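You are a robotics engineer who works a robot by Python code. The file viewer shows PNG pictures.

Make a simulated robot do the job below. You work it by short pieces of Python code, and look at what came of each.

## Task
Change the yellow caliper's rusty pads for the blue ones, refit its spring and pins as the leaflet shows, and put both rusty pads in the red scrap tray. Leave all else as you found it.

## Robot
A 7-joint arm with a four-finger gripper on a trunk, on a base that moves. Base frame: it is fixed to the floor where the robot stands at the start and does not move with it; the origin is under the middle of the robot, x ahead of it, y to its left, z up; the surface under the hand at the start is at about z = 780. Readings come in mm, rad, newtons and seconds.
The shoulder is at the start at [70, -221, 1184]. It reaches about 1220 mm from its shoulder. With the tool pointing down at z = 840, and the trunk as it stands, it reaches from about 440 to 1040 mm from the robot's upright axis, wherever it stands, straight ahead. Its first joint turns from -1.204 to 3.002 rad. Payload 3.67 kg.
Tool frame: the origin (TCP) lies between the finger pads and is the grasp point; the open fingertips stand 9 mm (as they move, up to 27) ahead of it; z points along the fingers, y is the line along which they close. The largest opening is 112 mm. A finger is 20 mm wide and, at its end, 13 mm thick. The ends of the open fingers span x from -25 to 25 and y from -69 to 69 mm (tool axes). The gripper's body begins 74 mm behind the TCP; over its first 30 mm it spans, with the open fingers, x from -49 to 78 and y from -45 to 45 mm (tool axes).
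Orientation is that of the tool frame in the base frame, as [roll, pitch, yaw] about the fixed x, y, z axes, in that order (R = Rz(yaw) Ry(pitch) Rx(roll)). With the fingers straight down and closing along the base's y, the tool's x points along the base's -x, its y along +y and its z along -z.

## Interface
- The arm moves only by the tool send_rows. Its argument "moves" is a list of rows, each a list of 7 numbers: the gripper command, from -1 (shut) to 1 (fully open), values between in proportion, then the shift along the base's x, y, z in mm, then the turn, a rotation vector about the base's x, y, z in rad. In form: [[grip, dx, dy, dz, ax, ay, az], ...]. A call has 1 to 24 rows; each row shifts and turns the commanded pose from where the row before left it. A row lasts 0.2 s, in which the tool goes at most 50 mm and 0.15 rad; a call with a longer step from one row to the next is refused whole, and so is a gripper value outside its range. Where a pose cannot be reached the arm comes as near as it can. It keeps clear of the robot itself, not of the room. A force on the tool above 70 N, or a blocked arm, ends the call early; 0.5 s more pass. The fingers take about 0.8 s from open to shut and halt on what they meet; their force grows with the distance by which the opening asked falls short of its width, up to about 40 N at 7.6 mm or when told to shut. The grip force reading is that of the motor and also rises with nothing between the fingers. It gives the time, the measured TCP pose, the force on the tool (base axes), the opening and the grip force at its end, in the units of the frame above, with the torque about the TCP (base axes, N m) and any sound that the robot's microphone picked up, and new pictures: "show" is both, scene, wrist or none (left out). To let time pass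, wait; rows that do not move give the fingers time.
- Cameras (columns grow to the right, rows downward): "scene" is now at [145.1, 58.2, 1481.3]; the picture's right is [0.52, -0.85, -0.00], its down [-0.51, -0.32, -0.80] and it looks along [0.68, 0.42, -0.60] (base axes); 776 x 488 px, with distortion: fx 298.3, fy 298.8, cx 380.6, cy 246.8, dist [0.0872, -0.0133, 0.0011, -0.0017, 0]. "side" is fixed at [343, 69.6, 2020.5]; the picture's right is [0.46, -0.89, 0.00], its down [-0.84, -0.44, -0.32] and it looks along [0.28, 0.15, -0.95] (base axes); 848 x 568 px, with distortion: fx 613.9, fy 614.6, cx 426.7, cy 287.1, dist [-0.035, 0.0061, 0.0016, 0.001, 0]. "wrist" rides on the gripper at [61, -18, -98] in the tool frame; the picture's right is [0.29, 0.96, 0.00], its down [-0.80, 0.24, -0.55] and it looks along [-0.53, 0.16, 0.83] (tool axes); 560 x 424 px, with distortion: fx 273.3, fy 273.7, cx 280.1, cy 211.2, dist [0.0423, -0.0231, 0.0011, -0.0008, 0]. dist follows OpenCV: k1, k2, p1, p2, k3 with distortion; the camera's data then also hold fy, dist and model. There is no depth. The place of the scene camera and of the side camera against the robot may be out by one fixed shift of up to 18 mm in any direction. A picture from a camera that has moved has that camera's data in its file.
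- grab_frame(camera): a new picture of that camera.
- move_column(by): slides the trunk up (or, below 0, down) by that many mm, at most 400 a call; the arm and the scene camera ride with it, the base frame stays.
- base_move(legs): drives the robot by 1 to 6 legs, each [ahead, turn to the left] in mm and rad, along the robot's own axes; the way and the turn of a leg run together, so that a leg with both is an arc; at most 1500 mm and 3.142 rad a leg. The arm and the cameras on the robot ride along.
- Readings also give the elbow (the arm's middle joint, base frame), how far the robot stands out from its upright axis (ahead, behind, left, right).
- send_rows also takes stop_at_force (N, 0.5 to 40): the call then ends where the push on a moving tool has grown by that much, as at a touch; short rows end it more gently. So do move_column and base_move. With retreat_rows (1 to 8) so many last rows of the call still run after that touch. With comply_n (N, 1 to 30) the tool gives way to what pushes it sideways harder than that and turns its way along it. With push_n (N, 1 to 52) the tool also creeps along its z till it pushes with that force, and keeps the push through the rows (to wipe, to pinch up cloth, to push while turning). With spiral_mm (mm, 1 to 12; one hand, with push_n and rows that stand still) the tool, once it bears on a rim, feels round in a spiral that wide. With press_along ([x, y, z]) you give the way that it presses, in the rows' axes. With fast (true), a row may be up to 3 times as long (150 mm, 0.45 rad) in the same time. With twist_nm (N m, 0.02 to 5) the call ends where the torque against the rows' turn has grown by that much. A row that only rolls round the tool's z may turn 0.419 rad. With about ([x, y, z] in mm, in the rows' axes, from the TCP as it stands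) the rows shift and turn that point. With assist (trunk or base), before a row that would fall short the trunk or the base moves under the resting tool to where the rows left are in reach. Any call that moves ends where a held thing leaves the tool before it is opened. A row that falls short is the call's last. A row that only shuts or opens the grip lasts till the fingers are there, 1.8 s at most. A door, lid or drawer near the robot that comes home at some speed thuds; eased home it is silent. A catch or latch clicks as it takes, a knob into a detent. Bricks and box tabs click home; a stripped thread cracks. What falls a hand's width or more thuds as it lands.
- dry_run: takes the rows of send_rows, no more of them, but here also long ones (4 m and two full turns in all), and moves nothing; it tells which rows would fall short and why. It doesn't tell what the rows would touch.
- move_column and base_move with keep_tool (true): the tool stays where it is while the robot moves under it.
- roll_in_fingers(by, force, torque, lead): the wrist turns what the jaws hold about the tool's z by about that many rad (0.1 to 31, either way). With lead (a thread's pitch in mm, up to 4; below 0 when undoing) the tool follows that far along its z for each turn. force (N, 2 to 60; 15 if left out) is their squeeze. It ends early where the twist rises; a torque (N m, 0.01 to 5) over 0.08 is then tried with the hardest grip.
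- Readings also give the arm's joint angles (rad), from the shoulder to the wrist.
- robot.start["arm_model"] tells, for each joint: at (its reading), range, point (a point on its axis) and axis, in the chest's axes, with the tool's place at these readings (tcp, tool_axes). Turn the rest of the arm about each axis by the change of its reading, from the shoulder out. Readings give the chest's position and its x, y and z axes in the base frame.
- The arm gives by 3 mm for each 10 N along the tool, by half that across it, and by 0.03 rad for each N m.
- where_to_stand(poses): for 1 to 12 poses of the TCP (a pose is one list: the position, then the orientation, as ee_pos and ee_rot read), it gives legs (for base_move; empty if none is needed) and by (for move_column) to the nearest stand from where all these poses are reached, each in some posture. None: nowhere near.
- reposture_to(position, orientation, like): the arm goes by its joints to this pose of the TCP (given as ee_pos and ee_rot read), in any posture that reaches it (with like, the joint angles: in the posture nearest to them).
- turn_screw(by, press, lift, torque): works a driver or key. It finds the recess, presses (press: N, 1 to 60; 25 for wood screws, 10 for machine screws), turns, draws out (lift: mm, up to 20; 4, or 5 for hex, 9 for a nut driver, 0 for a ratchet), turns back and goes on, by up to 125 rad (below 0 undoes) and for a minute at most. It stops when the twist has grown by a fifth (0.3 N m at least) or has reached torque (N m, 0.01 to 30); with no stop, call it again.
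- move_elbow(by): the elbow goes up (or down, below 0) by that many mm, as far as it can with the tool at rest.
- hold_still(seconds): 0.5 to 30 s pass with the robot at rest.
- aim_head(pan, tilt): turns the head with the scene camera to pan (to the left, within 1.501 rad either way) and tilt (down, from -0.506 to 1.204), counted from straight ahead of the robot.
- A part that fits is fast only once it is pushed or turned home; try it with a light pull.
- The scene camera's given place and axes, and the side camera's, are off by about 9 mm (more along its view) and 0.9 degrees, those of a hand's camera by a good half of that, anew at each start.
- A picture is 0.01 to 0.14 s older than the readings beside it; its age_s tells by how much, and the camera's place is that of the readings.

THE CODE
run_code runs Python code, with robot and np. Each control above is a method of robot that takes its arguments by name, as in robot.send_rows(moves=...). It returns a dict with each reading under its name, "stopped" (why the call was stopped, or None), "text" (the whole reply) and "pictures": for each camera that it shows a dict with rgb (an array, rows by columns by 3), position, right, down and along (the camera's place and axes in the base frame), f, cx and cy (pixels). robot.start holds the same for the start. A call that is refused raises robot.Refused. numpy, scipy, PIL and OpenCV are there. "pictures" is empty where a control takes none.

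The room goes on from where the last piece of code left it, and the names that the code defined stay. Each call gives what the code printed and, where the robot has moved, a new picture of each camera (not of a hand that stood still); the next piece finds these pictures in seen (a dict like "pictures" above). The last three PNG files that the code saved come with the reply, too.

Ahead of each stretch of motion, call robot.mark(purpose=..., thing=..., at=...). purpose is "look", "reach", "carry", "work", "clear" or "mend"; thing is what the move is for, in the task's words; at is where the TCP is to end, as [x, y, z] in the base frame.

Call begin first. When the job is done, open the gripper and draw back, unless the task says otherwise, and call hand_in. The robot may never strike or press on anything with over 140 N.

Request:
begin()

```text
The code runs in /workdir/runs/start0.
clock: 0.0
ee_pos: [701.6, -217.4, 1253.2]
ee_rot: [-3.141, -0.001, -3.141]
ft_force: [-0.3, -0.2, 0.4]
wrist_torque: [0.03, -0.02, 0.0]
width: 111.9
finger_force: 0.0
joint angles: [2.836, 0.054, 0.058, 1.759, -0.077, -1.08, 0.075]
elbow: [259.7, -246.7, 1666.8]
trunk travel left (down, up): [-632.0, 208.0]
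robot x, y, heading: [-3.7, -0.0, 0.003]
stands out: [755.0, 280.0, 300.0, 308.0]
chest position: [-0.2, 0.3, 1184.4]
chest axes: [[1.0, 0.0, -0.0001], [0.0, 1.0, 0.0001], [0.0001, -0.0001, 1.0]]
head pan, tilt: [0.552, 0.646]
at 0 s; pictures: scene, wrist, side
```

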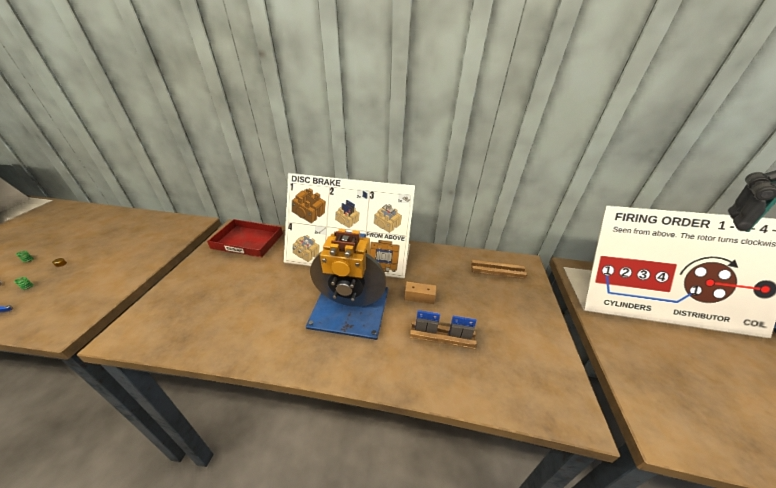

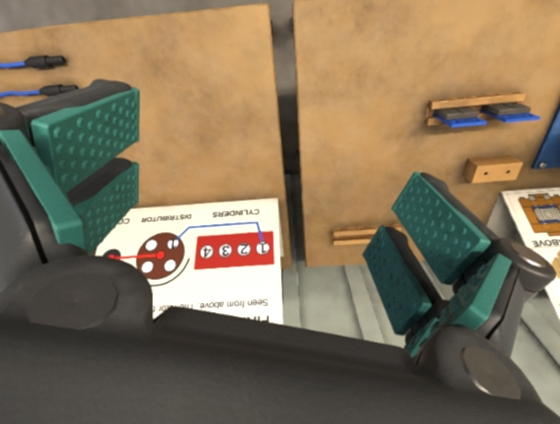

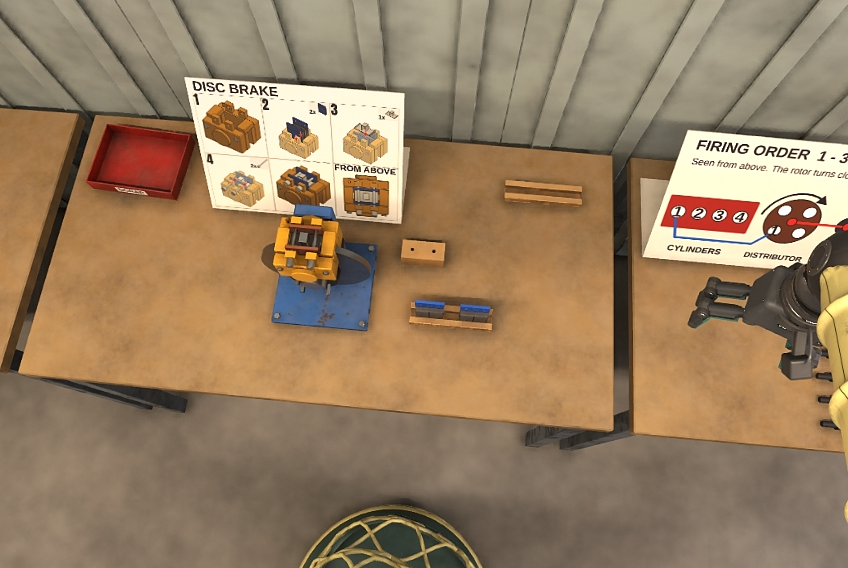

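```python
import numpy as np, cv2
from PIL import Image
s=robot.start
print({k:v for k,v in s.items() if k not in('pictures',)})
for k,p in s['pictures'].items():
    print(k,{a:b for a,b in p.items() if a!='rgb'})
def crop(p,box,z,name):
    im=Image.fromarray(p['rgb'] if isinstance(p,dict) else p).crop(box)
    im=im.resize((int(im.width*z),int(im.height*z)),Image.BICUBIC); im.save(name)
P=s['pictures']
crop(P['side'],(175,65,425,235),5,'a.png')
crop(P['side'],(240,190,520,345),5,'b.png')
crop(P['scene'],(270,160,500,360),5,'c.png')
```

```text
{'stopped': None, 'text': 'clock: 0.0\nee_pos: [701.6, -217.4, 1253.2]\nee_rot: [-3.141, -0.001, -3.141]\nft_force: [-0.3, -0.2, 0.4]\nwrist_torque: [0.03, -0.02, 0.0]\nwidth: 111.9\nfinger_force: 0.0\njoint angles: [2.836, 0.054, 0.058, 1.759, -0.077, -1.08, 0.075]\nelbow: [259.7, -246.7, 1666.8]\ntrunk travel left (down, up): [-632.0, 208.0]\nrobot x, y, heading: [-3.7, -0.0, 0.003]\nstands out: [755.0, 280.0, 300.0, 308.0]\nchest position: [-0.2, 0.3, 1184.4]\nchest axes: [[1.0, 0.0, -0.0001], [0.0, 1.0, 0.0001], [0.0001, -0.0001, 1.0]]\nhead pan, tilt: [0.552, 0.646]', 'clock': 0.0, 'ee_pos': [701.6, -217.4, 1253.2], 'ee_rot': [-3.141, -0.001, -3.141], 'ft_force': [-0.3, -0.2, 0.4], 'wrist_torque': [0.03, -0.02, 0.0], 'width': 111.9, 'finger_force': 0.0, 'joint angles': [2.836, 0.054, 0.058, 1.759, -0.077, -1.08, 0.075], 'elbow': [259.7, -246.7, 1666.8], 'trunk travel left (down, up)': [-632.0, 208.0], 'robot x, y, heading': [-3.7, -0.0, 0.003], 'stands out': [755.0, 280.0, 300.0, 308.0], 'chest position': [-0.2, 0.3, 1184.4], 'chest axes': [[1.0, 0.0, -0.0001], [0.0, 1.0, 0.0001], [0.0001, -0.0001, 1.0]], 'head pan, tilt': [0.552, 0.646], 'arm_model': {'at': [2.83564, 0.05323, 0.05707, 1.75859, -0.07697, -1.08088, 0.0747],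 'range': [[-1.15192, 2.96706], [-0.40143, 2.56563], [-2.56563, 2.56563], [0.03491, 2.51327], [-2.86234, 2.86234], [-2.00713, 2.00713], [-3.00197, 3.00197]], 'point': [[69.9, -136.0, 0.1], [69.9, -221.3, 0.1], [116.8, -229.6, 148.6], [261.2, -246.8, 484.3], [413.6, -238.2, 444.3], [700.9, -216.8, 290.7], [700.9, -216.8, 235.7]], 'axis': [[0.0, -1.0, 0.0001], [0.9536, 0.0, -0.3012], [0.3008, -0.0531, 0.9522], [-0.0384, 0.997, 0.0677], [0.88, 0.0658, -0.4704], [0.0746, -0.9972, 0.0001], [0.0001, -0.0001, -1.0]], 'slides': [False, False, False, False, False, False, False], 'tcp': [700.9, -216.8, 69.2], 'tool_axes': [[-1.0, 0.0, -0.0001], [0.0, 1.0, -0.0001], [0.0001, -0.0001, -1.0]]}}
scene {'position': array([ 145.1,   58.2, 1481.3]), 'right': array([ 5.242e-01, -8.516e-01, -2.000e-04]), 'down': array([-0.5125, -0.3153, -0.7987]), 'along': array([ 0.6802,  0.4187, -0.6017]), 'f': 298.3, 'cx': 380.6, 'cy': 246.8, 'fy': 298.8, 'dist': array([ 0.0872, -0.0133,  0.0011, -0.0017,  0.    ]), 'model': 'radial', 'age_s': 0.087}
wrist {'position': array([ 640.5, -235.5, 1350.5]), 'right': array([-2.886e-01,  9.574e-01, -4.000e-04]), 'down': array([0.798 , 0.2409, 0.5523]), 'along': array([ 0.529 ,  0.1591, -0.8336]), 'f': 273.3, 'cx': 280.1, 'cy': 211.2, 'fy': 273.7, 'dist': array([ 0.0423, -0.0231,  0.0011, -0.0008,  0.    ]), 'model': 'radial', 'age_s': 0.105}
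side {'position': array([ 343. ,   69.6, 2020.5]), 'right': array([ 0.4622, -0.8868,  0.    ]), 'down': array([-0.8405, -0.438 , -0.319 ]), 'along': array([ 0.2829,  0.1474, -0.9478]), 'f': 613.9, 'cx': 426.7, 'cy': 287.1, 'fy': 614.6, 'dist': array([-0.035 ,  0.0061,  0.0016,  0.001 ,  0.    ]), 'model': 'radial', 'age_s': 0.099}
at 0 s; pictures: a.png, b.png, c.png
```

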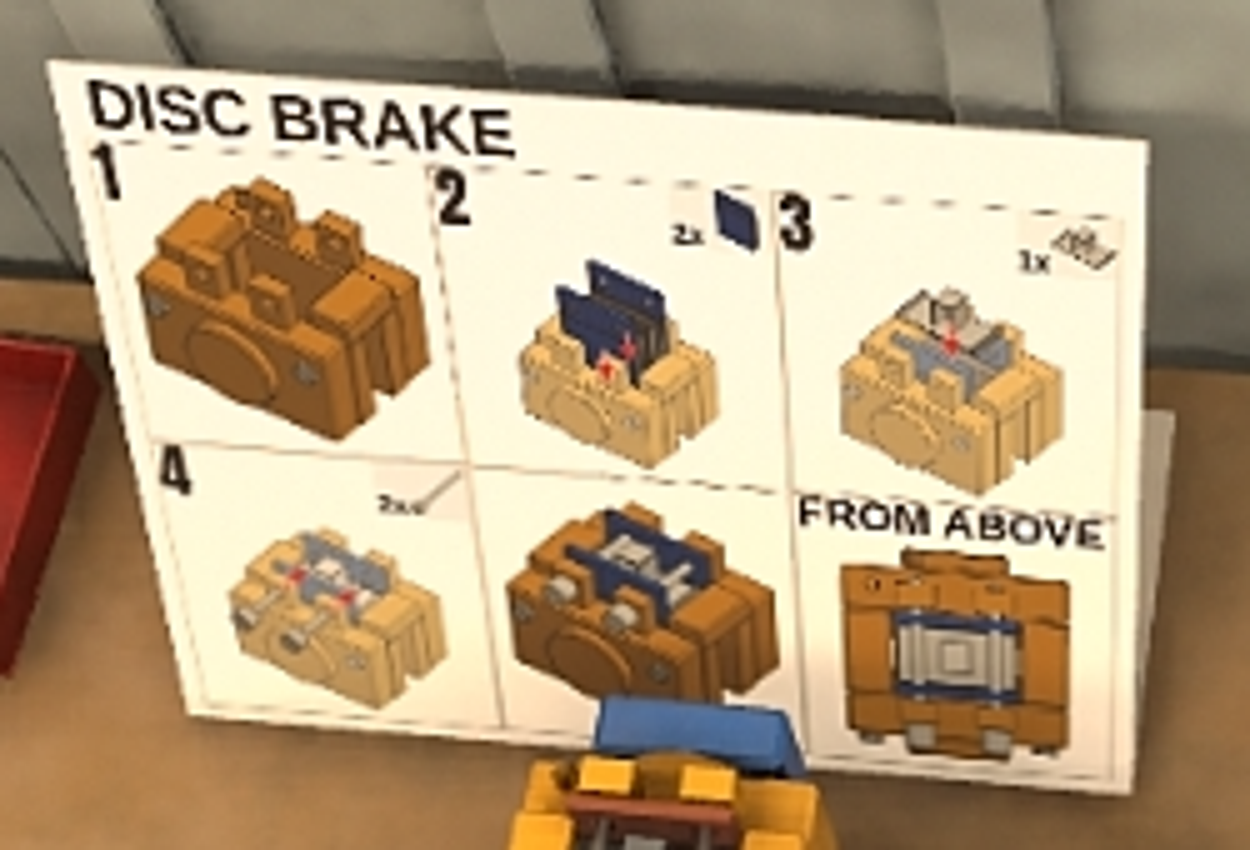

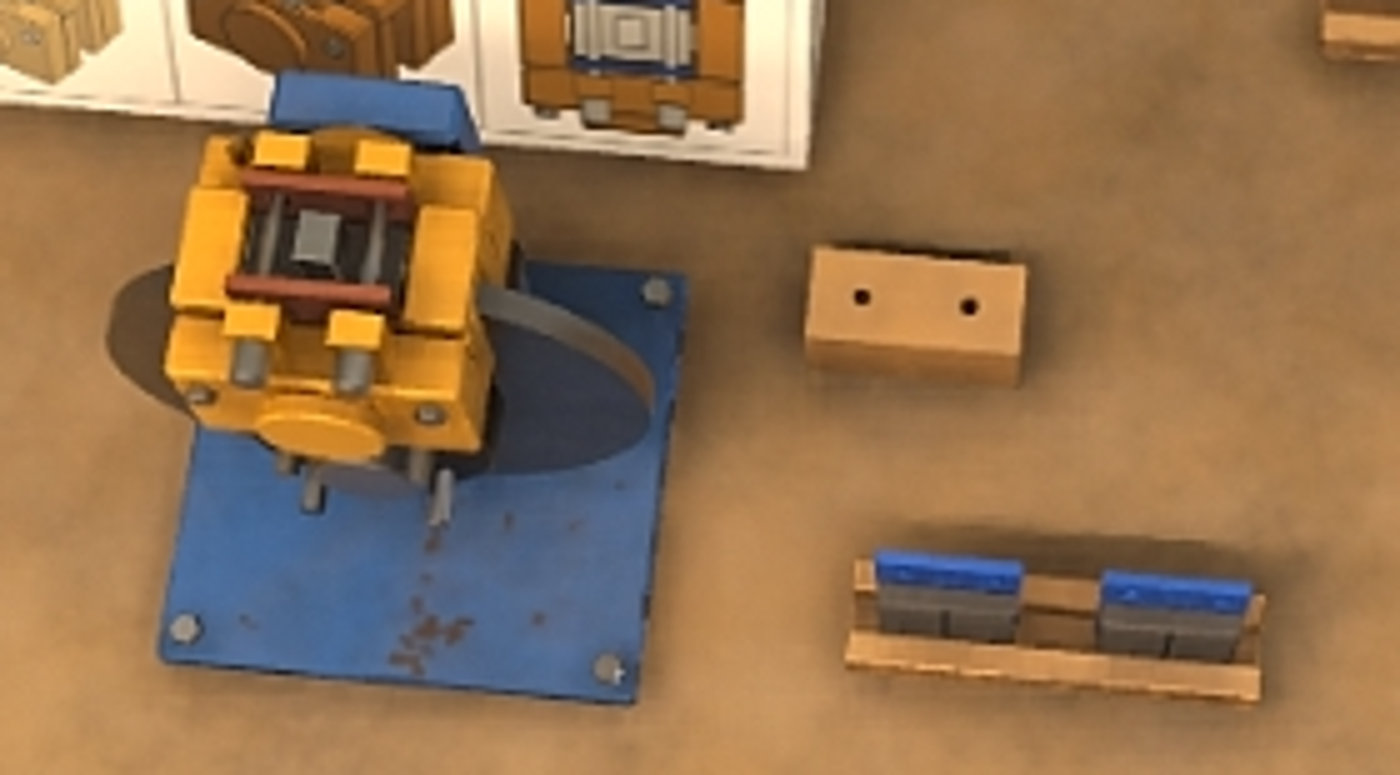

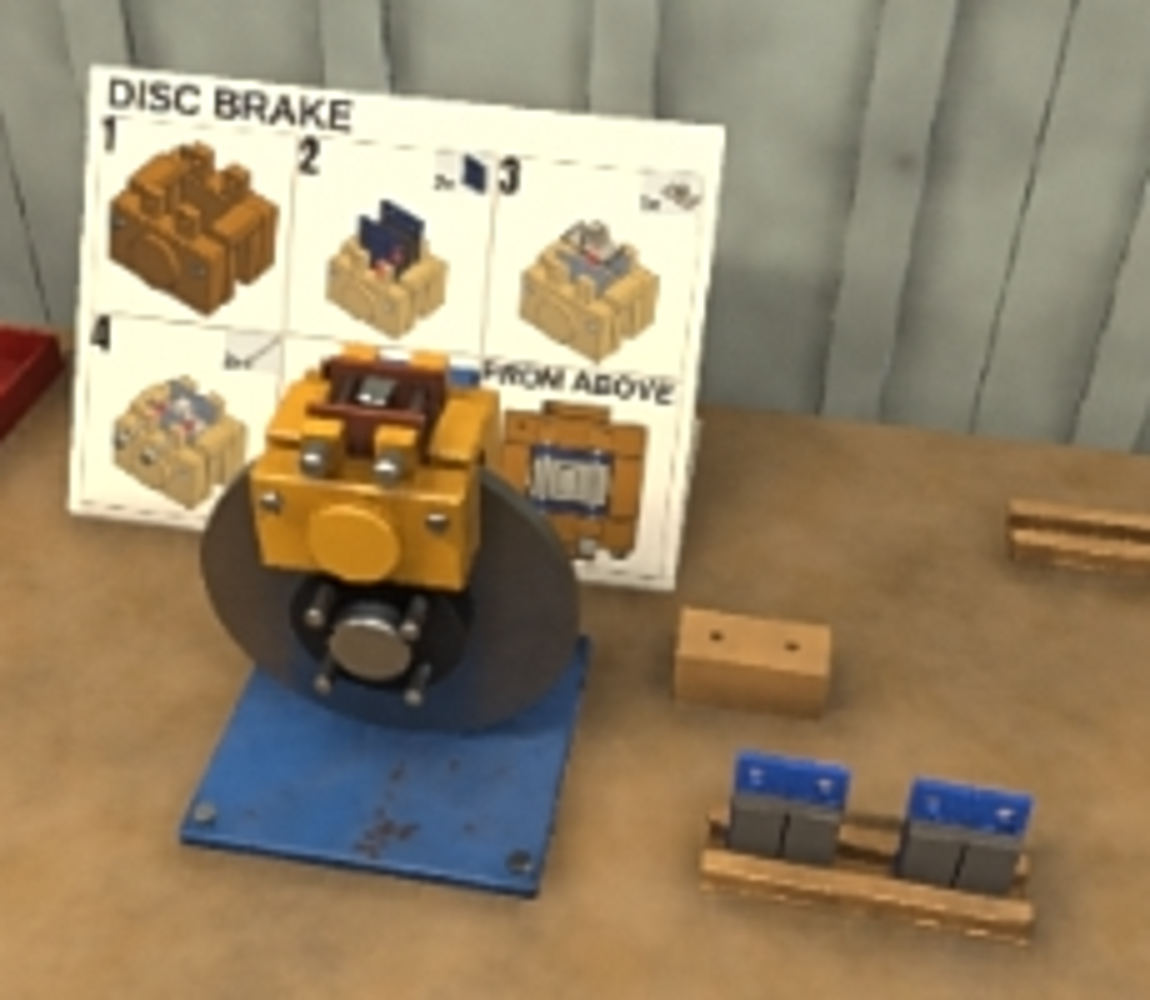

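```python
from scipy.spatial.transform import Rotation as Rot
np.set_printoptions(precision=3,suppress=True,linewidth=160)
def K(p): return np.array([[p['f'],0,p['cx']],[0,p['fy'],p['cy']],[0,0,1.]])
def RC(p): return np.array([p['right'],p['down'],p['along']],float)
def ray(p,uv):
    x=cv2.undistortPoints(np.array([[uv]],float),K(p),np.array(p['dist'],float))[0,0]
    d=RC(p).T@np.array([x[0],x[1],1]); return np.array(p['position'],float),d/np.linalg.norm(d)
def proj(p,X):
    X=np.atleast_2d(np.array(X,float)); c=(X-p['position'])@RC(p).T
    return cv2.projectPoints(c,np.zeros(3),np.zeros(3),K(p),np.array(p['dist'],float))[0][:,0]
def onz(p,uv,z):
    o,d=ray(p,uv); return o+d*(z-o[2])/d[2]
def tri(*pairs):
    A=np.zeros((3,3));b=np.zeros(3);rs=[]
    for p,uv in pairs:
        o,d=ray(p,uv);M=np.eye(3)-np.outer(d,d);A+=M;b+=M@o;rs.append((o,M))
    X=np.linalg.solve(A,b); return X,[round(float(np.linalg.norm(M@(X-o))),1) for o,M in rs]
def B(u,v): return (240+(u+.5)/5-.5,190+(v+.5)/5-.5)
def C(u,v): return (270+(u+.5)/5-.5,160+(v+.5)/5-.5)
pts={'holeL':(B(862,297),C(716,636)),'holeR':(B(969,306),C(792,647)),'plateFL':(B(160,657),C(181,832)),'plateFR':(B(636,700),C(538,886)),
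'boltFL':(B(185,628),C(204,812)),'boltFR':(B(609,668),C(519,860)),
'pinL':(B(247,378),C(313,461)),'pinR':(B(351,385),C(388,469)),'cbL':(B(198,397),C(268,501)),'cbR':(B(429,414),C(436,521)),
'padL_TL':(B(878,553),C(737,754)),'padL_TR':(B(1023,565),C(851,766)),'padR_TL':(B(1103,573),C(913,780)),'padR_TR':(B(1252,585),C(1032,796)),
'knob':(B(318,233),C(377,385)),'oldF_L':(B(228,281),C(309,409)),'oldF_R':(B(389,293),C(424,421))}
for k,(a,b) in pts.items(): print(k,*tri((P['side'],a),(P['scene'],b)))
for uv in [(20,374),(612,430),(612,155),(96,116)]: print(onz(P['side'],uv,780))
for uv in [(78,355),(619,455),(541,255)]: print(onz(P['scene'],uv,780))
fr=[robot.grab_frame(camera='side') for i in range(2)]
print(fr[0].keys())
```

```text
holeL [758.294 320.096 831.201] [0.5, 0.5]
holeR [776.362 278.235 828.85 ] [1.3, 1.3]
plateFL [490.892 507.892 810.98 ] [2.9, 2.9]
plateFR [568.482 327.539 799.811] [1.7, 1.7]
boltFL [505.687 504.247 814.182] [2.9, 2.9]
boltFR [574.16  343.108 804.662] [1.8, 1.8]
pinL [ 560.086  447.135 1046.694] [0.6, 0.6]
pinR [ 574.675  414.56  1045.541] [0.4, 0.4]
cbL [ 552.061  470.716 1017.69 ] [1.6, 1.6]
cbR [ 585.435  396.13  1013.906] [0.6, 0.6]
padL_TL [653.316 256.906 864.798] [0.0, 0.0]
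padL_TR [674.479 202.507 868.475] [1.0, 1.0]
padR_TL [687.753 173.256 862.893] [1.4, 1.4]
padR_TR [710.348 118.442 863.095] [2.0, 2.0]
knob [ 613.952  449.232 1057.51 ] [0.6, 0.6]
oldF_L [ 585.804  469.436 1052.59 ] [0.8, 0.8]
oldF_R [ 608.206  417.942 1051.276] [0.0, 0.0]
[157.335 921.67  780.   ]
[ 618.381 -201.305  780.   ]
[1196.609   31.842  780.   ]
[ 730.743 1163.865  780.   ]
[157.88  956.645 780.   ]
[ 607.816 -206.237  780.   ]
[1206.312   15.034  780.   ]
dict_keys(['stopped', 'text', 'taken', 'pictures'])
at 0 s; pictures: none, as the robot has not moved
```

```python
crop(P['wrist'],(0,0,560,424),2.5,'a.png')
fr=[robot.grab_frame(camera='side')['pictures']['side']['rgb'].astype(float) for i in range(8)]
print(np.abs(fr[0]-fr[1]).mean())
m=np.mean(fr,0).astype(np.uint8)
crop(m,(670,230,848,400),6,'b.png')
crop(m,(255,195,385,305),10,'c.png')
for uv in [(88,182),(177,194),(196,134),(107,125)]: print(onz(P['side'],uv,815))
for uv in [(505,180),(582,187),(505,195),(582,201)]: print(onz(P['side'],uv,800))
```

```text
0.794404398086633
[ 573.293 1041.621  815.   ]
[640.575 844.807 815.   ]
[786.37 894.87 815.  ]
[ 711.969 1094.532  815.   ]
[1011.691  220.948  800.   ]
[1075.6     61.508  800.   ]
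[977.905 205.112 800.   ]
[1043.602   48.098  800.   ]
at 0 s; pictures: a.png, b.png, c.png
```

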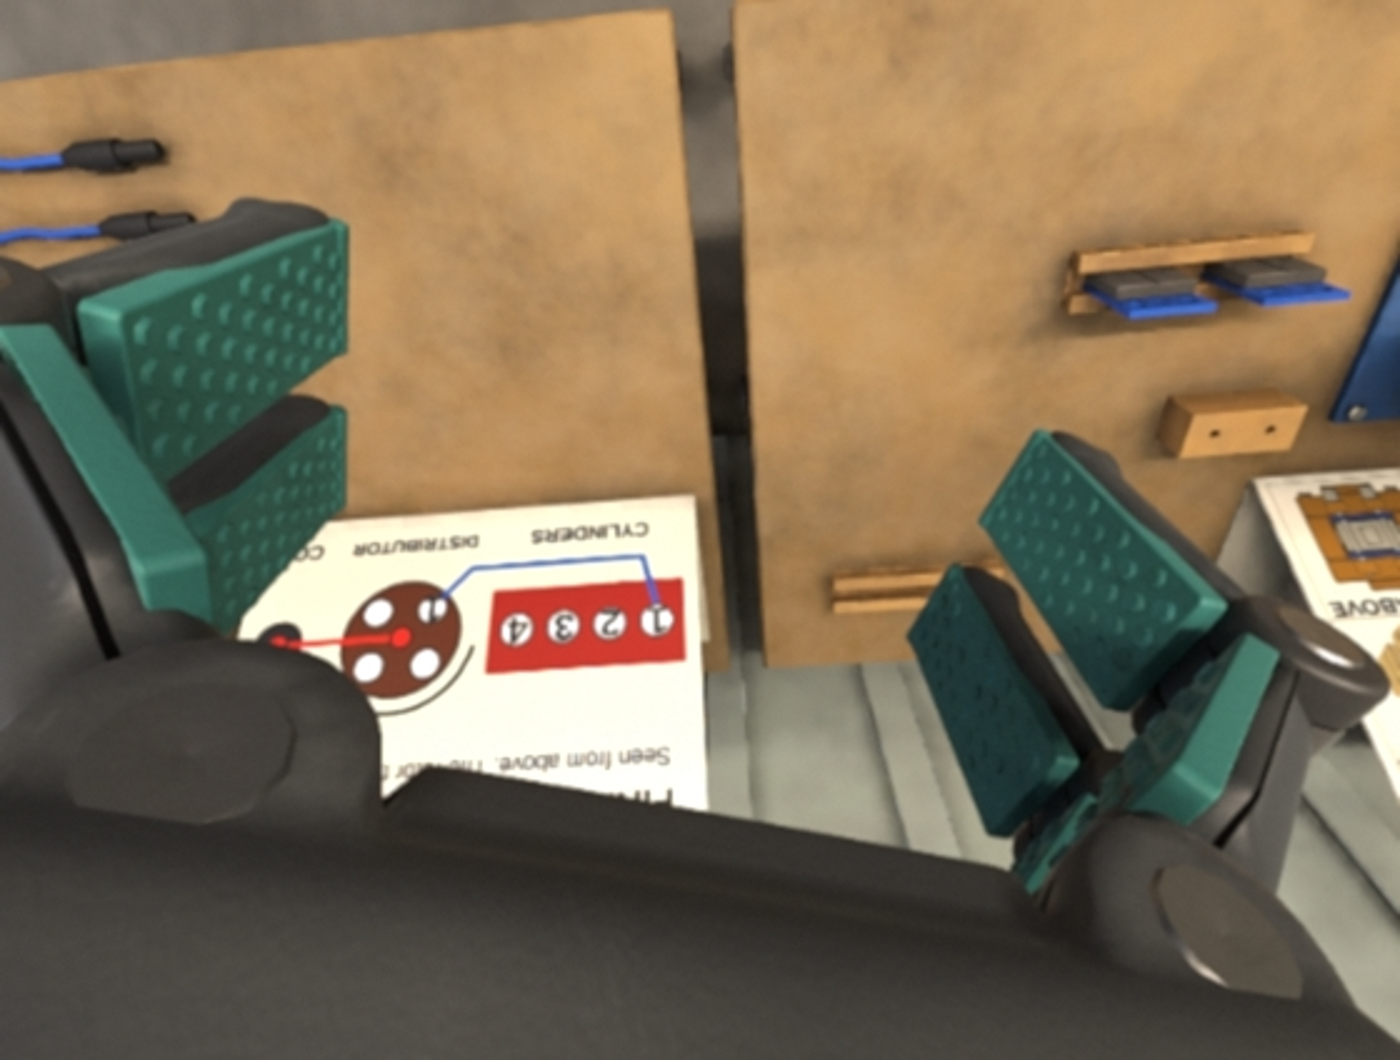

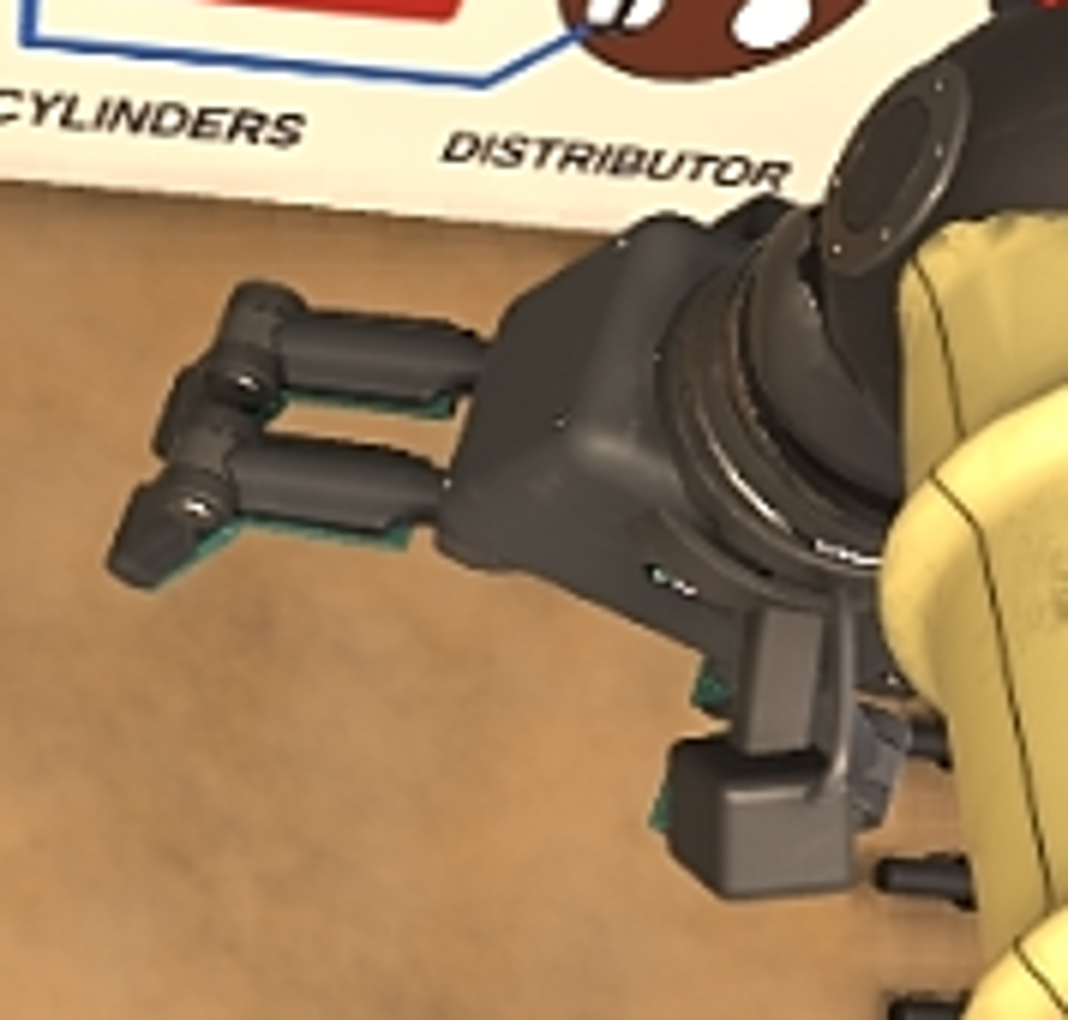

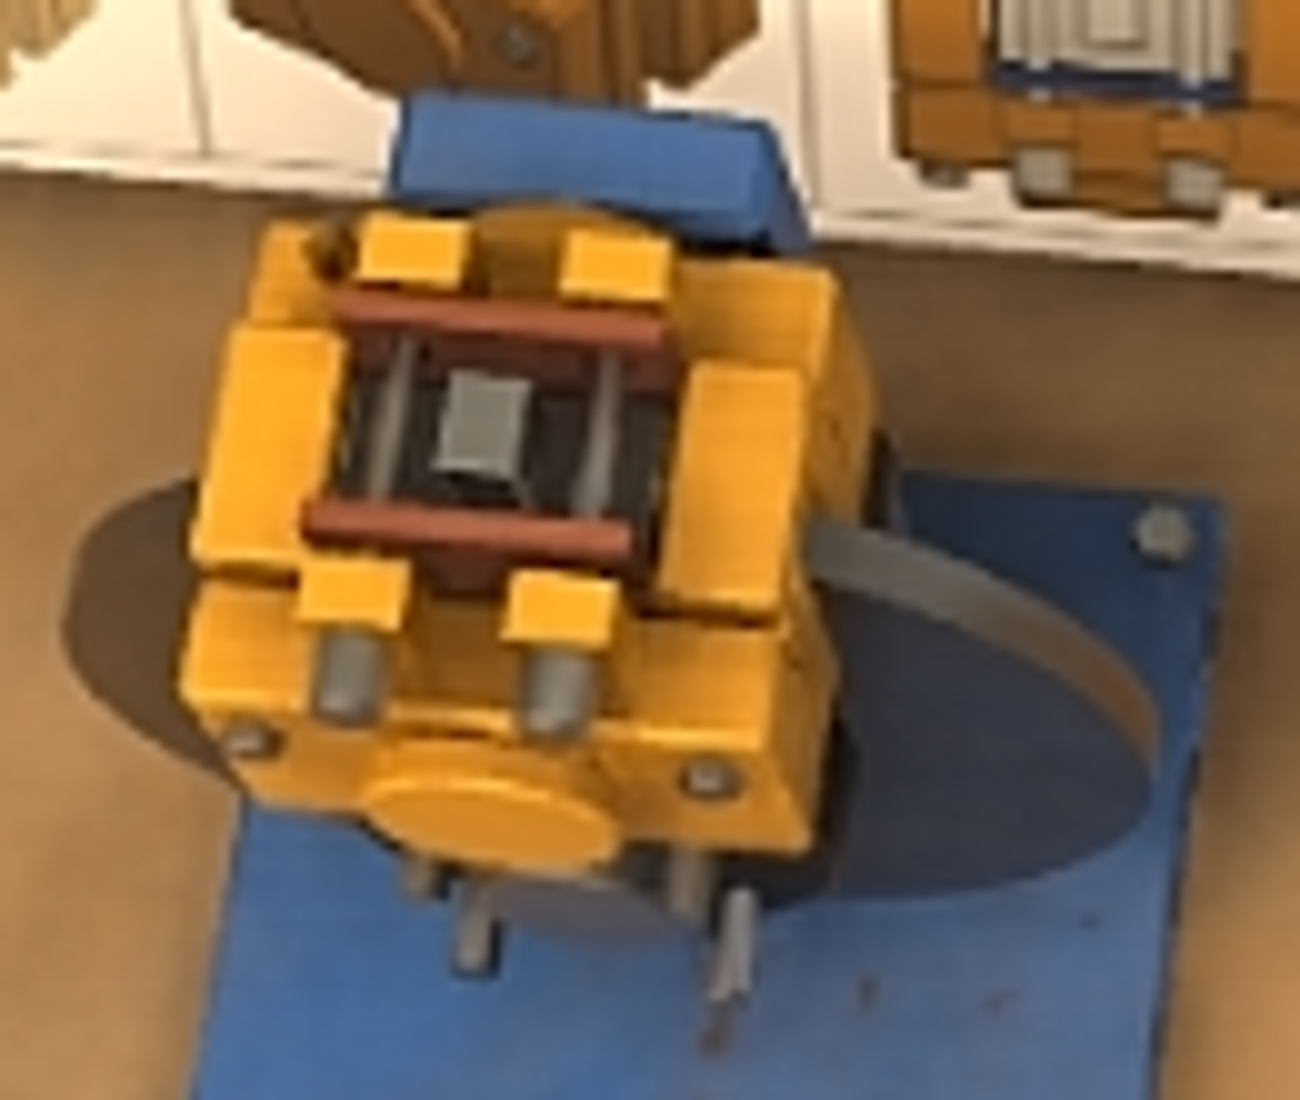

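```python
def pose(r): return np.array(r['ee_pos'],float),Rot.from_euler('xyz',r['ee_rot']).as_matrix()
t0,R0=pose(s)
w=P['wrist']
Wt=dict(w); Wt['position']=R0.T@(w['position']-t0)
for k in('right','down','along'): Wt[k]=R0.T@w[k]
print({k:Wt[k] for k in('position','right','down','along')})
def onpl(p,uv,n,c):
    o,d=ray(p,uv); n=np.array(n,float); return o+d*(c-o@n)/(d@n)
for y,l in((-56,[(347,222),(347,352),(346,410),(346,510),(120,312),(145,490)]),(56,[(1040,432),(980,520),(950,566),(908,636),(1205,625),(1110,708),(1060,775),(990,833)])):
    for uv in l: print(y,onpl(Wt,(np.array(uv)+.5)/2.5-.5,[0,1,0],y))
AM=s['arm_model']
def fk(q):
    T=np.eye(4);pts=[]
    for i in range(7):
        a=np.array(AM['axis'][i]);a=a/np.linalg.norm(a);p=np.array(AM['point'][i])
        pts.append((T@np.r_[p,1])[:3])
        R=Rot.from_rotvec(a*(q[i]-AM['at'][i])).as_matrix();M=np.eye(4);M[:3,:3]=R;M[:3,3]=p-R@p;T=T@M
    return (T@np.r_[AM['tcp'],1])[:3],T[:3,:3]@np.array(AM['tool_axes']).T,np.array(pts)
print(fk(s['joint angles']))
def W25(u,v): return ((u+.5)/2.5-.5,(v+.5)/2.5-.5)
for k,uv in {'holeL':W25(1271,429),'holeR':W25(1215,433),'padR_TR':W25(1130,316),'padR_TL':W25(1216,308),'padL_TL':W25(1349,295)}.items():
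    print(k,tri((P['side'],pts[k][0]),(P['scene'],pts[k][1]),(w,uv)))
```

```text
{'position': array([ 61.208, -18.121, -97.228]), 'right': array([0.288, 0.958, 0.   ]), 'down': array([-0.798,  0.24 , -0.553]), 'along': array([-0.53 ,  0.159,  0.833])}
-56 [ 33.038 -56.     -3.541]
-56 [ 15.495 -56.     -3.145]
-56 [  6.44  -56.     -3.227]
-56 [-11.99  -56.     -2.616]
-56 [ 33.522 -56.    -43.862]
-56 [ 17.431 -56.    -44.324]
56 [26.924 56.    15.87 ]
56 [ 6.458 56.    17.011]
56 [-5.62  56.    17.326]
56 [-25.391  56.     16.747]
56 [ 25.287  56.    -34.096]
56 [  7.966  56.    -32.242]
56 [ -5.118  56.    -33.572]
56 [-23.459  56.    -31.412]
(array([ 700.893, -216.443,   69.283]), array([[-1.   , -0.   ,  0.001],
       [-0.   ,  1.   ,  0.001],
       [-0.001,  0.001, -1.   ]]), array([[  69.9  , -136.   ,    0.1  ],
       [  69.9  , -221.3  ,    0.1  ],
       [ 116.745, -229.72 ,  148.611],
       [ 261.018, -247.166,  484.352],
       [ 413.412, -238.422,  444.361],
       [ 700.698, -216.673,  290.783],
       [ 700.746, -216.616,  235.783]]))
holeL (array([758.423, 318.658, 814.735]), [7.1, 12.1, 18.7])
holeR (array([775.609, 275.909, 814.092]), [7.9, 11.5, 18.7])
padR_TR (array([705.092, 113.597, 856.89 ]), [9.7, 8.7, 17.6])
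padR_TL (array([682.745, 168.778, 856.216]), [9.1, 8.9, 17.4])
padL_TL (array([648.398, 252.778, 856.88 ]), [8.5, 10.0, 18.1])
at 0 s; pictures: none, as the robot has not moved
```

```python
from scipy.optimize import least_squares
psi=0.395
def Rz(a): return Rot.from_rotvec([0,0,a]).as_matrix()
def Ry(a): return Rot.from_rotvec([0,a,0]).as_matrix()
def Rx(a): return Rot.from_rotvec([a,0,0]).as_matrix()
T=Rz(psi)
for k,(a,b) in {'lTL':((185,77),(289,173)),'lTR':((405,93),(415,185)),'lBL':((213,207),(284,262)),'lBR':((402,223),(405,277)),'trayFL':((87,182),(208,240)),'trayFR':((174,192),(260,250)),'trayBL':((107,125),(233,219))}.items():
    X,e=tri((P['side'],a),(P['scene'],b));print(k,T.T@X,e)
for k,(a,b) in pts.items(): print(k,T.T@tri((P['side'],a),(P['scene'],b))[0])
Rdown=np.diag([-1.,1,-1])
lo,hi=np.array(AM['range']).T
def ik(p,R,q0):
    def f(q):
        a,b,_=fk(q); return np.r_[(a-p)/100,Rot.from_matrix(b@R.T).as_rotvec()*3,(q-q0)*0.02]
    r=least_squares(f,np.clip(q0,lo+.06,hi-.06),bounds=(lo+.05,hi-.05)); return r.x,np.linalg.norm(r.fun[:6])*100
tg={'look':([640,182,1160],Ry(-.5)@Rdown),'pin':([670,182,1055],Ry(-np.pi/2)@Rdown),'pinout':([565,200,1055],Ry(-np.pi/2)@Rdown),'block':([840,-37,900],Rdown),'padR':([700,-130,870],Rz(np.pi/2)@Rdown),'cal':([738,182,1160],Rz(np.pi/2)@Rdown),'tray':([960,640,850],Ry(-.8)@Rz(np.pi/2)@Rdown)}
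for c,h in(((-20,560),0.),((-30,500),0.),((0,540),-.2),((-60,520),.3)):
    print(c,h); q=np.array(s['joint angles'])
    for k,(p,R) in tg.items():
        q,e=ik(Rz(-h)@(np.array(p)-[c[0],c[1],1184]),Rz(-h)@R,q); print('  ',k,q,round(e,1),Rz(h)@fk(q)[2][3]+[c[0],c[1],1184])
print(robot.where_to_stand(poses=[list(map(float,np.r_[T@np.array(p),Rot.from_matrix(T@R).as_euler('xyz')])) for p,R in tg.values()])['text'])
```

```text
lTL [1028.696  438.463 1081.078] [1.0, 1.0]
lTR [1033.995   29.103 1068.807] [2.4, 2.4]
lBL [890.084 447.687 817.331] [1.6, 1.6]
lBR [892.732  32.604 803.94 ] [0.4, 0.4]
trayFL [900.294 705.476 873.937] [2.1, 2.1]
trayFR [902.182 527.58  850.584] [4.6, 4.6]
trayBL [1043.933  701.77   870.198] [2.3, 2.3]
holeL [823.078   3.65  831.201]
holeR [823.647 -41.94  828.85 ]
plateFL [648.533 279.883 810.98 ]
plateFR [650.746  83.561 799.811]
boltFL [660.786 270.825 814.182]
boltFR [661.979  95.746 804.662]
pinL [ 689.019  197.179 1046.694]
pinR [ 689.949  161.498 1045.541]
cbL [ 690.686  222.032 1017.69 ]
cbR [ 692.788  140.347 1013.906]
padL_TL [701.868 -14.278 864.798]
padL_TR [700.468 -72.632 868.475]
padR_TL [ 701.464 -104.738  862.893]
padR_TR [ 701.226 -164.026  863.095]
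knob [ 739.544  178.385 1057.51 ]
oldF_L [ 721.338  207.866 1052.59 ]
oldF_R [ 722.2    151.716 1051.276]
(-20, 560) 0.0
   look [ 2.917  0.064 -0.31   2.161  0.54  -0.31  -0.794] 0.2 [ 199.307  294.587 1681.521]
   pin [ 2.516  0.865 -0.009  2.366 -0.494  1.273 -0.599] 0.0 [ 276.927  -57.164 1435.983]
   pinout [ 2.541  0.923 -0.154  2.463 -0.693  1.377 -0.598] 49.7 [ 254.525  -79.195 1419.019]
   block [ 2.114  0.513 -0.024  1.159 -0.298 -0.915 -0.276] 0.1 [ 456.364   82.775 1386.54 ]
   padR [ 2.306  0.884  0.055  1.419 -0.813 -0.877 -1.678] 0.0 [ 320.099  -62.081 1379.192]
   cal [ 2.634  0.515  0.221  1.65  -0.627 -1.116 -1.313] 0.0 [ 302.974   89.441 1565.568]
   tray [ 1.844  0.033  0.711  1.342 -2.121 -0.704  0.244] 0.1 [ 558.567  345.351 1297.689]
(-30, 500) 0.0
   look [ 2.917  0.024 -0.2    2.173  0.433 -0.276 -0.585] 0.2 [ 190.61   259.155 1682.699]
   pin [ 2.425  0.547  0.016  2.384 -0.338  1.456 -0.4  ] 0.0 [ 359.403    9.035 1495.375]
   pinout [ 2.338  0.453 -0.083  2.463 -0.439  1.707 -0.306] 60.4 [ 400.785   48.327 1481.395]
   block [ 2.123  0.408 -0.068  1.218 -0.197 -0.871 -0.259] 0.1 [ 464.41    69.991 1403.014]
   padR [ 2.309  0.788  0.028  1.5   -0.759 -0.807 -1.613] 0.0 [ 336.26   -89.332 1404.138]
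   cal [ 2.612  0.418  0.241  1.653 -0.549 -1.082 -1.283] 0.0 [ 312.298   75.75  1579.454]
   tray [ 1.891 -0.175  0.529  1.221 -1.903 -0.579  0.274] 0.1 [ 532.796  387.52  1314.102]
(0, 540) -0.2
   look [ 2.883  0.159  0.052  2.125 -0.207 -0.278 -0.047] 0.0 [ 171.905  197.333 1671.399]
   pin [ 2.368  0.405  0.117  2.335 -0.381  1.411 -0.336] 0.0 [ 338.478   40.579 1501.852]
   pinout [ 2.341  0.398  0.03   2.463 -0.492  1.604 -0.334] 39.9 [ 347.208   39.475 1492.02 ]
   block [ 2.042  0.272  0.066  1.113 -0.227 -0.931 -0.278] 0.1 [ 451.319   82.384 1379.279]
   padR [ 2.157  0.65   0.221  1.405 -0.741 -0.855 -1.675] 0.0 [ 324.763  -65.941 1386.115]
   cal [ 2.522  0.329  0.405  1.596 -0.555 -1.105 -1.33 ] 0.0 [ 303.279   95.233 1569.077]
   tray [ 1.856 -0.267  0.682  1.215 -1.978 -0.625  0.199] 0.1 [ 530.022  369.611 1296.046]
(-60, 520) 0.3
   look [ 2.917  0.024 -0.659  2.215  0.845 -0.365 -1.065] 0.1 [ 219.876  338.631 1683.894]
   pin [ 2.917  1.014 -0.491  2.418 -0.498  1.304 -0.638] 0.0 [ 290.765  -74.776 1430.445]
   pinout [ 2.775  0.94  -0.605  2.463 -0.734  1.521 -0.477] 69.5 [ 325.958  -44.612 1443.957]
   block [ 2.296  0.742 -0.288  1.254 -0.29  -0.862 -0.27 ] 0.1 [ 469.556   76.341 1407.316]
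   padR [ 2.716  1.039 -0.452  1.496 -0.796 -0.826 -1.67 ] 0.0 [ 334.258  -67.268 1398.087]
   cal [ 2.848  0.582 -0.162  1.716 -0.57  -1.067 -1.332] 0.0 [ 310.425   98.495 1586.207]
   tray [ 1.984 -0.351 -0.297  1.399  0.408  0.093 -1.34 ] 0.2 [ 465.969  627.923 1349.652]
legs: [[0.0, -1.571], [-450.0, 0.0], [0.0, 1.571]]
by: 200.0
at 0 s; pictures: scene, wrist, side
```

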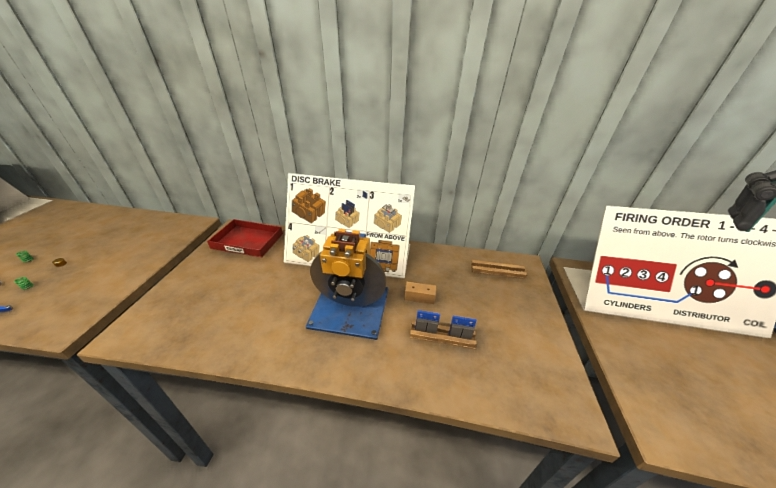

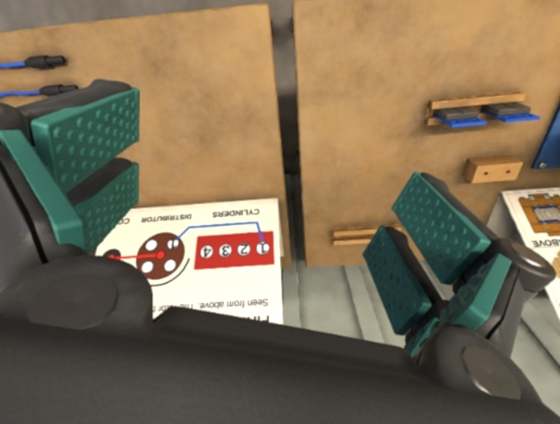

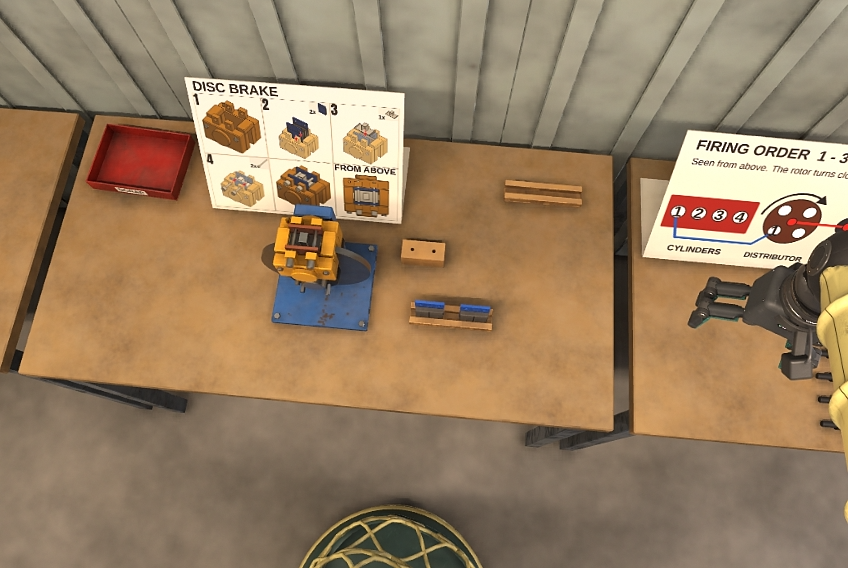

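```python
import warnings; warnings.filterwarnings('ignore')
tg['tray']=([960,640,850],Ry(-.9)@Rz(np.pi/2)@Rdown)
tg['cal2']=([738,182,1160],Rz(-np.pi/2)@Rdown)
tg['tray2']=([960,640,850],Ry(-.9)@Rz(-np.pi/2)@Rdown)
for c,h,zc in(((-20,500),-.1,1360),((-40,480),-.1,1330),((-30,440),0,1340)):
    print(c,h,zc)
    for k,(p,R) in tg.items():
        q=np.array([2.2,.3,0,1.7,0,-.5,0])
        q,e=ik(Rz(-h)@(np.array(p)-[c[0],c[1],zc]),Rz(-h)@R,q); print('  ',k,q,round(e,1),Rz(h)@fk(q)[2][3]+[c[0],c[1],zc])
```

```text
(-20, 500) -0.1 1360
   look [ 2.601  0.114 -0.023  2.213 -0.089  0.108 -0.109] 0.0 [ 317.06   183.541 1784.191]
   pin [ 1.955  0.462  0.185  2.182 -0.439  1.644 -0.412] 0.0 [ 450.597    3.646 1502.174]
   pinout [ 1.882  0.572  0.205  2.371 -0.568  1.813 -0.583] 0.1 [ 428.772  -44.077 1461.135]
   block [ 1.816  0.302  0.018  1.052 -0.131 -0.758 -0.294] 0.0 [ 500.353   70.772 1445.148]
   padR [ 1.908  0.653  0.178  1.343 -0.674 -0.625 -1.67 ] 0.0 [ 399.757  -76.87  1464.002]
   cal [ 2.366  0.323  0.286  1.697 -0.609 -0.812 -1.237] 0.0 [ 382.544   81.029 1689.98 ]
   tray [ 1.57  -0.351  0.421  0.956  0.904  0.581 -2.587] 0.2 [ 527.31   416.714 1326.46 ]
   cal2 [ 2.382 -0.189 -0.223  1.697  0.427 -0.758  1.115] 0.0 [ 413.108  324.211 1706.982]
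   tray2 [ 1.561 -0.333  0.46   0.956  0.885  0.598  0.529] 0.0 [ 529.263  408.703 1322.472]
(-40, 480) -0.1 1330
   look [ 2.637  0.075  0.006  2.173 -0.07   0.032 -0.077] 0.0 [ 284.848  186.216 1766.348]
   pin [ 2.022  0.377  0.177  2.189 -0.347  1.624 -0.362] 0.0 [ 439.649   23.131 1509.379]
   pinout [ 1.967  0.45   0.188  2.388 -0.436  1.824 -0.494] 0.1 [ 431.841  -10.796 1478.733]
   block [ 1.841  0.27   0.018  1.033 -0.124 -0.803 -0.27 ] 0.0 [ 484.063   66.243 1428.704]
   padR [ 1.947  0.62   0.178  1.351 -0.66  -0.658 -1.647] 0.0 [ 386.238  -83.284 1453.571]
   cal [ 2.374  0.295  0.317  1.642 -0.572 -0.873 -1.243] 0.0 [ 364.567   76.198 1666.207]
   tray [ 1.568 -0.351  0.489  0.886 -2.147 -0.585  0.397] 0.1 [ 506.678  398.869 1296.379]
   cal2 [ 2.4   -0.21  -0.212  1.641  0.409 -0.826  1.167] 0.0 [ 386.706  316.142 1682.031]
   tray2 [ 1.568 -0.351  0.488  0.886  0.994  0.585  0.397] 0.0 [ 506.683  398.863 1296.419]
(-30, 440) 0 1340
   look [ 2.658  0.067 -0.048  2.257 -0.029  0.1   -0.052] 0.0 [ 313.416  182.479 1782.335]
   pin [ 2.006  0.349  0.118  2.248 -0.265  1.751 -0.31 ] 0.0 [ 499.734   45.238 1513.749]
   pinout [ 1.912  0.463  0.183  2.434 -0.391  1.957 -0.502] 0.1 [ 493.096   -7.693 1462.776]
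   block [ 1.906  0.34  -0.027  1.196 -0.132 -0.696 -0.23 ] 0.0 [ 514.468   44.196 1466.684]
   padR [ 2.018  0.699  0.092  1.485 -0.727 -0.572 -1.543] 0.0 [ 416.48  -113.357 1480.162]
   cal [ 2.425  0.341  0.253  1.743 -0.597 -0.815 -1.161] 0.0 [ 390.425   53.437 1688.688]
   tray [ 1.599 -0.351  0.364  0.929 -2.091 -0.579  0.526] 0.1 [ 524.343  409.949 1319.46 ]
   cal2 [ 2.425 -0.192 -0.254  1.743  0.452 -0.77   1.164] 0.0 [ 403.002  309.017 1702.996]
   tray2 [ 1.576 -0.302  0.47   0.929  0.983  0.629  0.472] 0.0 [ 531.556  389.141 1309.912]
at 0 s; pictures: none, as the robot has not moved
```

```python
robot.mark(purpose='look',thing='floor at the stand in front of the caliper',at=s['ee_pos'])
r=robot.aim_head(pan=1.5,tilt=0.95); print(r['text'])
```

```text
clock: 1.6
ee_pos: [701.6, -217.3, 1253.2]
ee_rot: [-3.141, -0.001, -3.141]
ft_force: [0.3, -0.1, 0.5]
wrist_torque: [0.04, 0.0, 0.0]
width: 111.9
finger_force: 0.1
joint angles: [2.836, 0.054, 0.058, 1.759, -0.077, -1.08, 0.075]
elbow: [259.7, -246.7, 1666.8]
trunk travel left (down, up): [-632.0, 208.0]
robot x, y, heading: [-3.7, -0.0, 0.003]
stands out: [755.0, 280.0, 300.0, 308.0]
chest position: [-0.2, 0.3, 1184.4]
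chest axes: [[1.0, 0.0, -0.0001], [0.0, 1.0, 0.0001], [0.0001, -0.0001, 1.0]]
head pan, tilt: [1.499, 0.951]
at 2 s; pictures: scene, wrist, side
```

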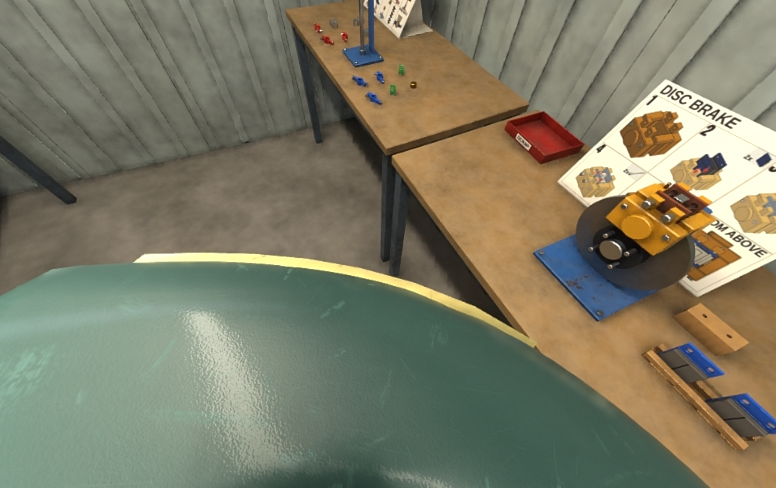

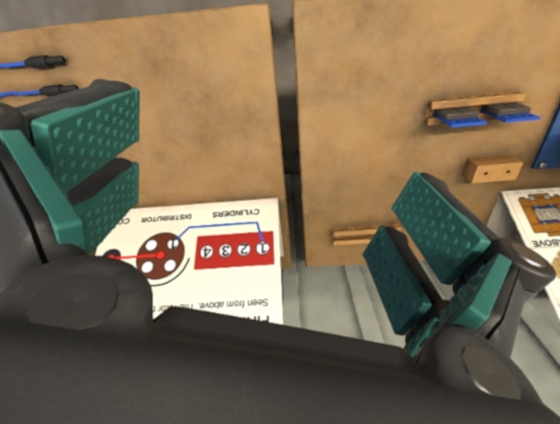

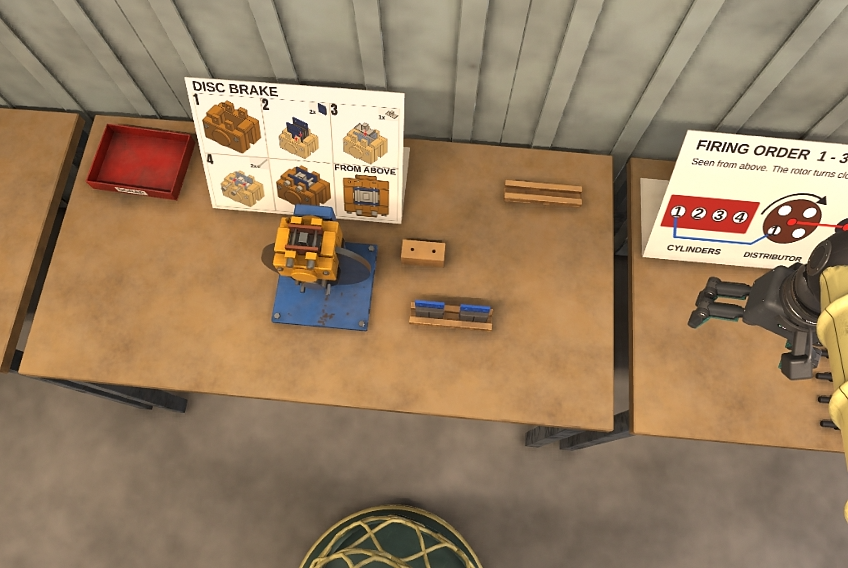

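```python
V={'s0':P['scene'],'side':P['side'],'s1':seen['scene']}
WV={'w0':(P['wrist'],s)}
crop(seen['scene'],(570,165,730,300),8,'a.png')
robot.mark(purpose='reach',thing='yellow caliper',at=[509,444,1253])
r=robot.base_move(legs=[[0,-1.106],[-501,0],[0,1.40]]); print(r['text'])
r=robot.aim_head(pan=-0.35,tilt=0.75); print(r['text'])
```

```text
clock: 10.8
ee_pos: [508.5, 448.1, 1254.3]
ee_rot: [3.141, 0.0, -2.846]
ft_force: [0.3, 0.0, 0.2]
wrist_torque: [0.04, 0.04, 0.02]
width: 111.9
finger_force: 0.0
joint angles: [2.836, 0.052, 0.056, 1.758, -0.077, -1.082, 0.075]
elbow: [96.1, 291.7, 1667.9]
trunk travel left (down, up): [-632.0, 208.0]
robot x, y, heading: [-226.5, 450.8, 0.291]
stands out: [755.0, 280.0, 300.0, 309.0]
chest position: [-224.9, 452.1, 1184.5]
chest axes: [[0.9567, 0.2911, 0.0], [-0.2911, 0.9567, 0.0005], [0.0002, -0.0004, 1.0]]
head pan, tilt: [1.499, 0.951]
clock: 13.1
ee_pos: [508.0, 448.6, 1254.2]
ee_rot: [3.141, 0.0, -2.846]
ft_force: [-0.5, -0.1, -0.2]
wrist_torque: [-0.03, 0.01, 0.0]
width: 111.9
finger_force: 0.1
joint angles: [2.836, 0.052, 0.058, 1.758, -0.077, -1.082, 0.075]
elbow: [96.1, 291.7, 1667.9]
trunk travel left (down, up): [-632.0, 208.0]
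robot x, y, heading: [-226.5, 450.8, 0.291]
stands out: [755.0, 280.0, 300.0, 308.0]
chest position: [-225.0, 452.4, 1184.5]
chest axes: [[0.957, 0.2901, -0.0001], [-0.2901, 0.957, 0.0002], [0.0001, -0.0001, 1.0]]
head pan, tilt: [-0.349, 0.749]
at 13 s; pictures: scene, wrist, side, a.png
```

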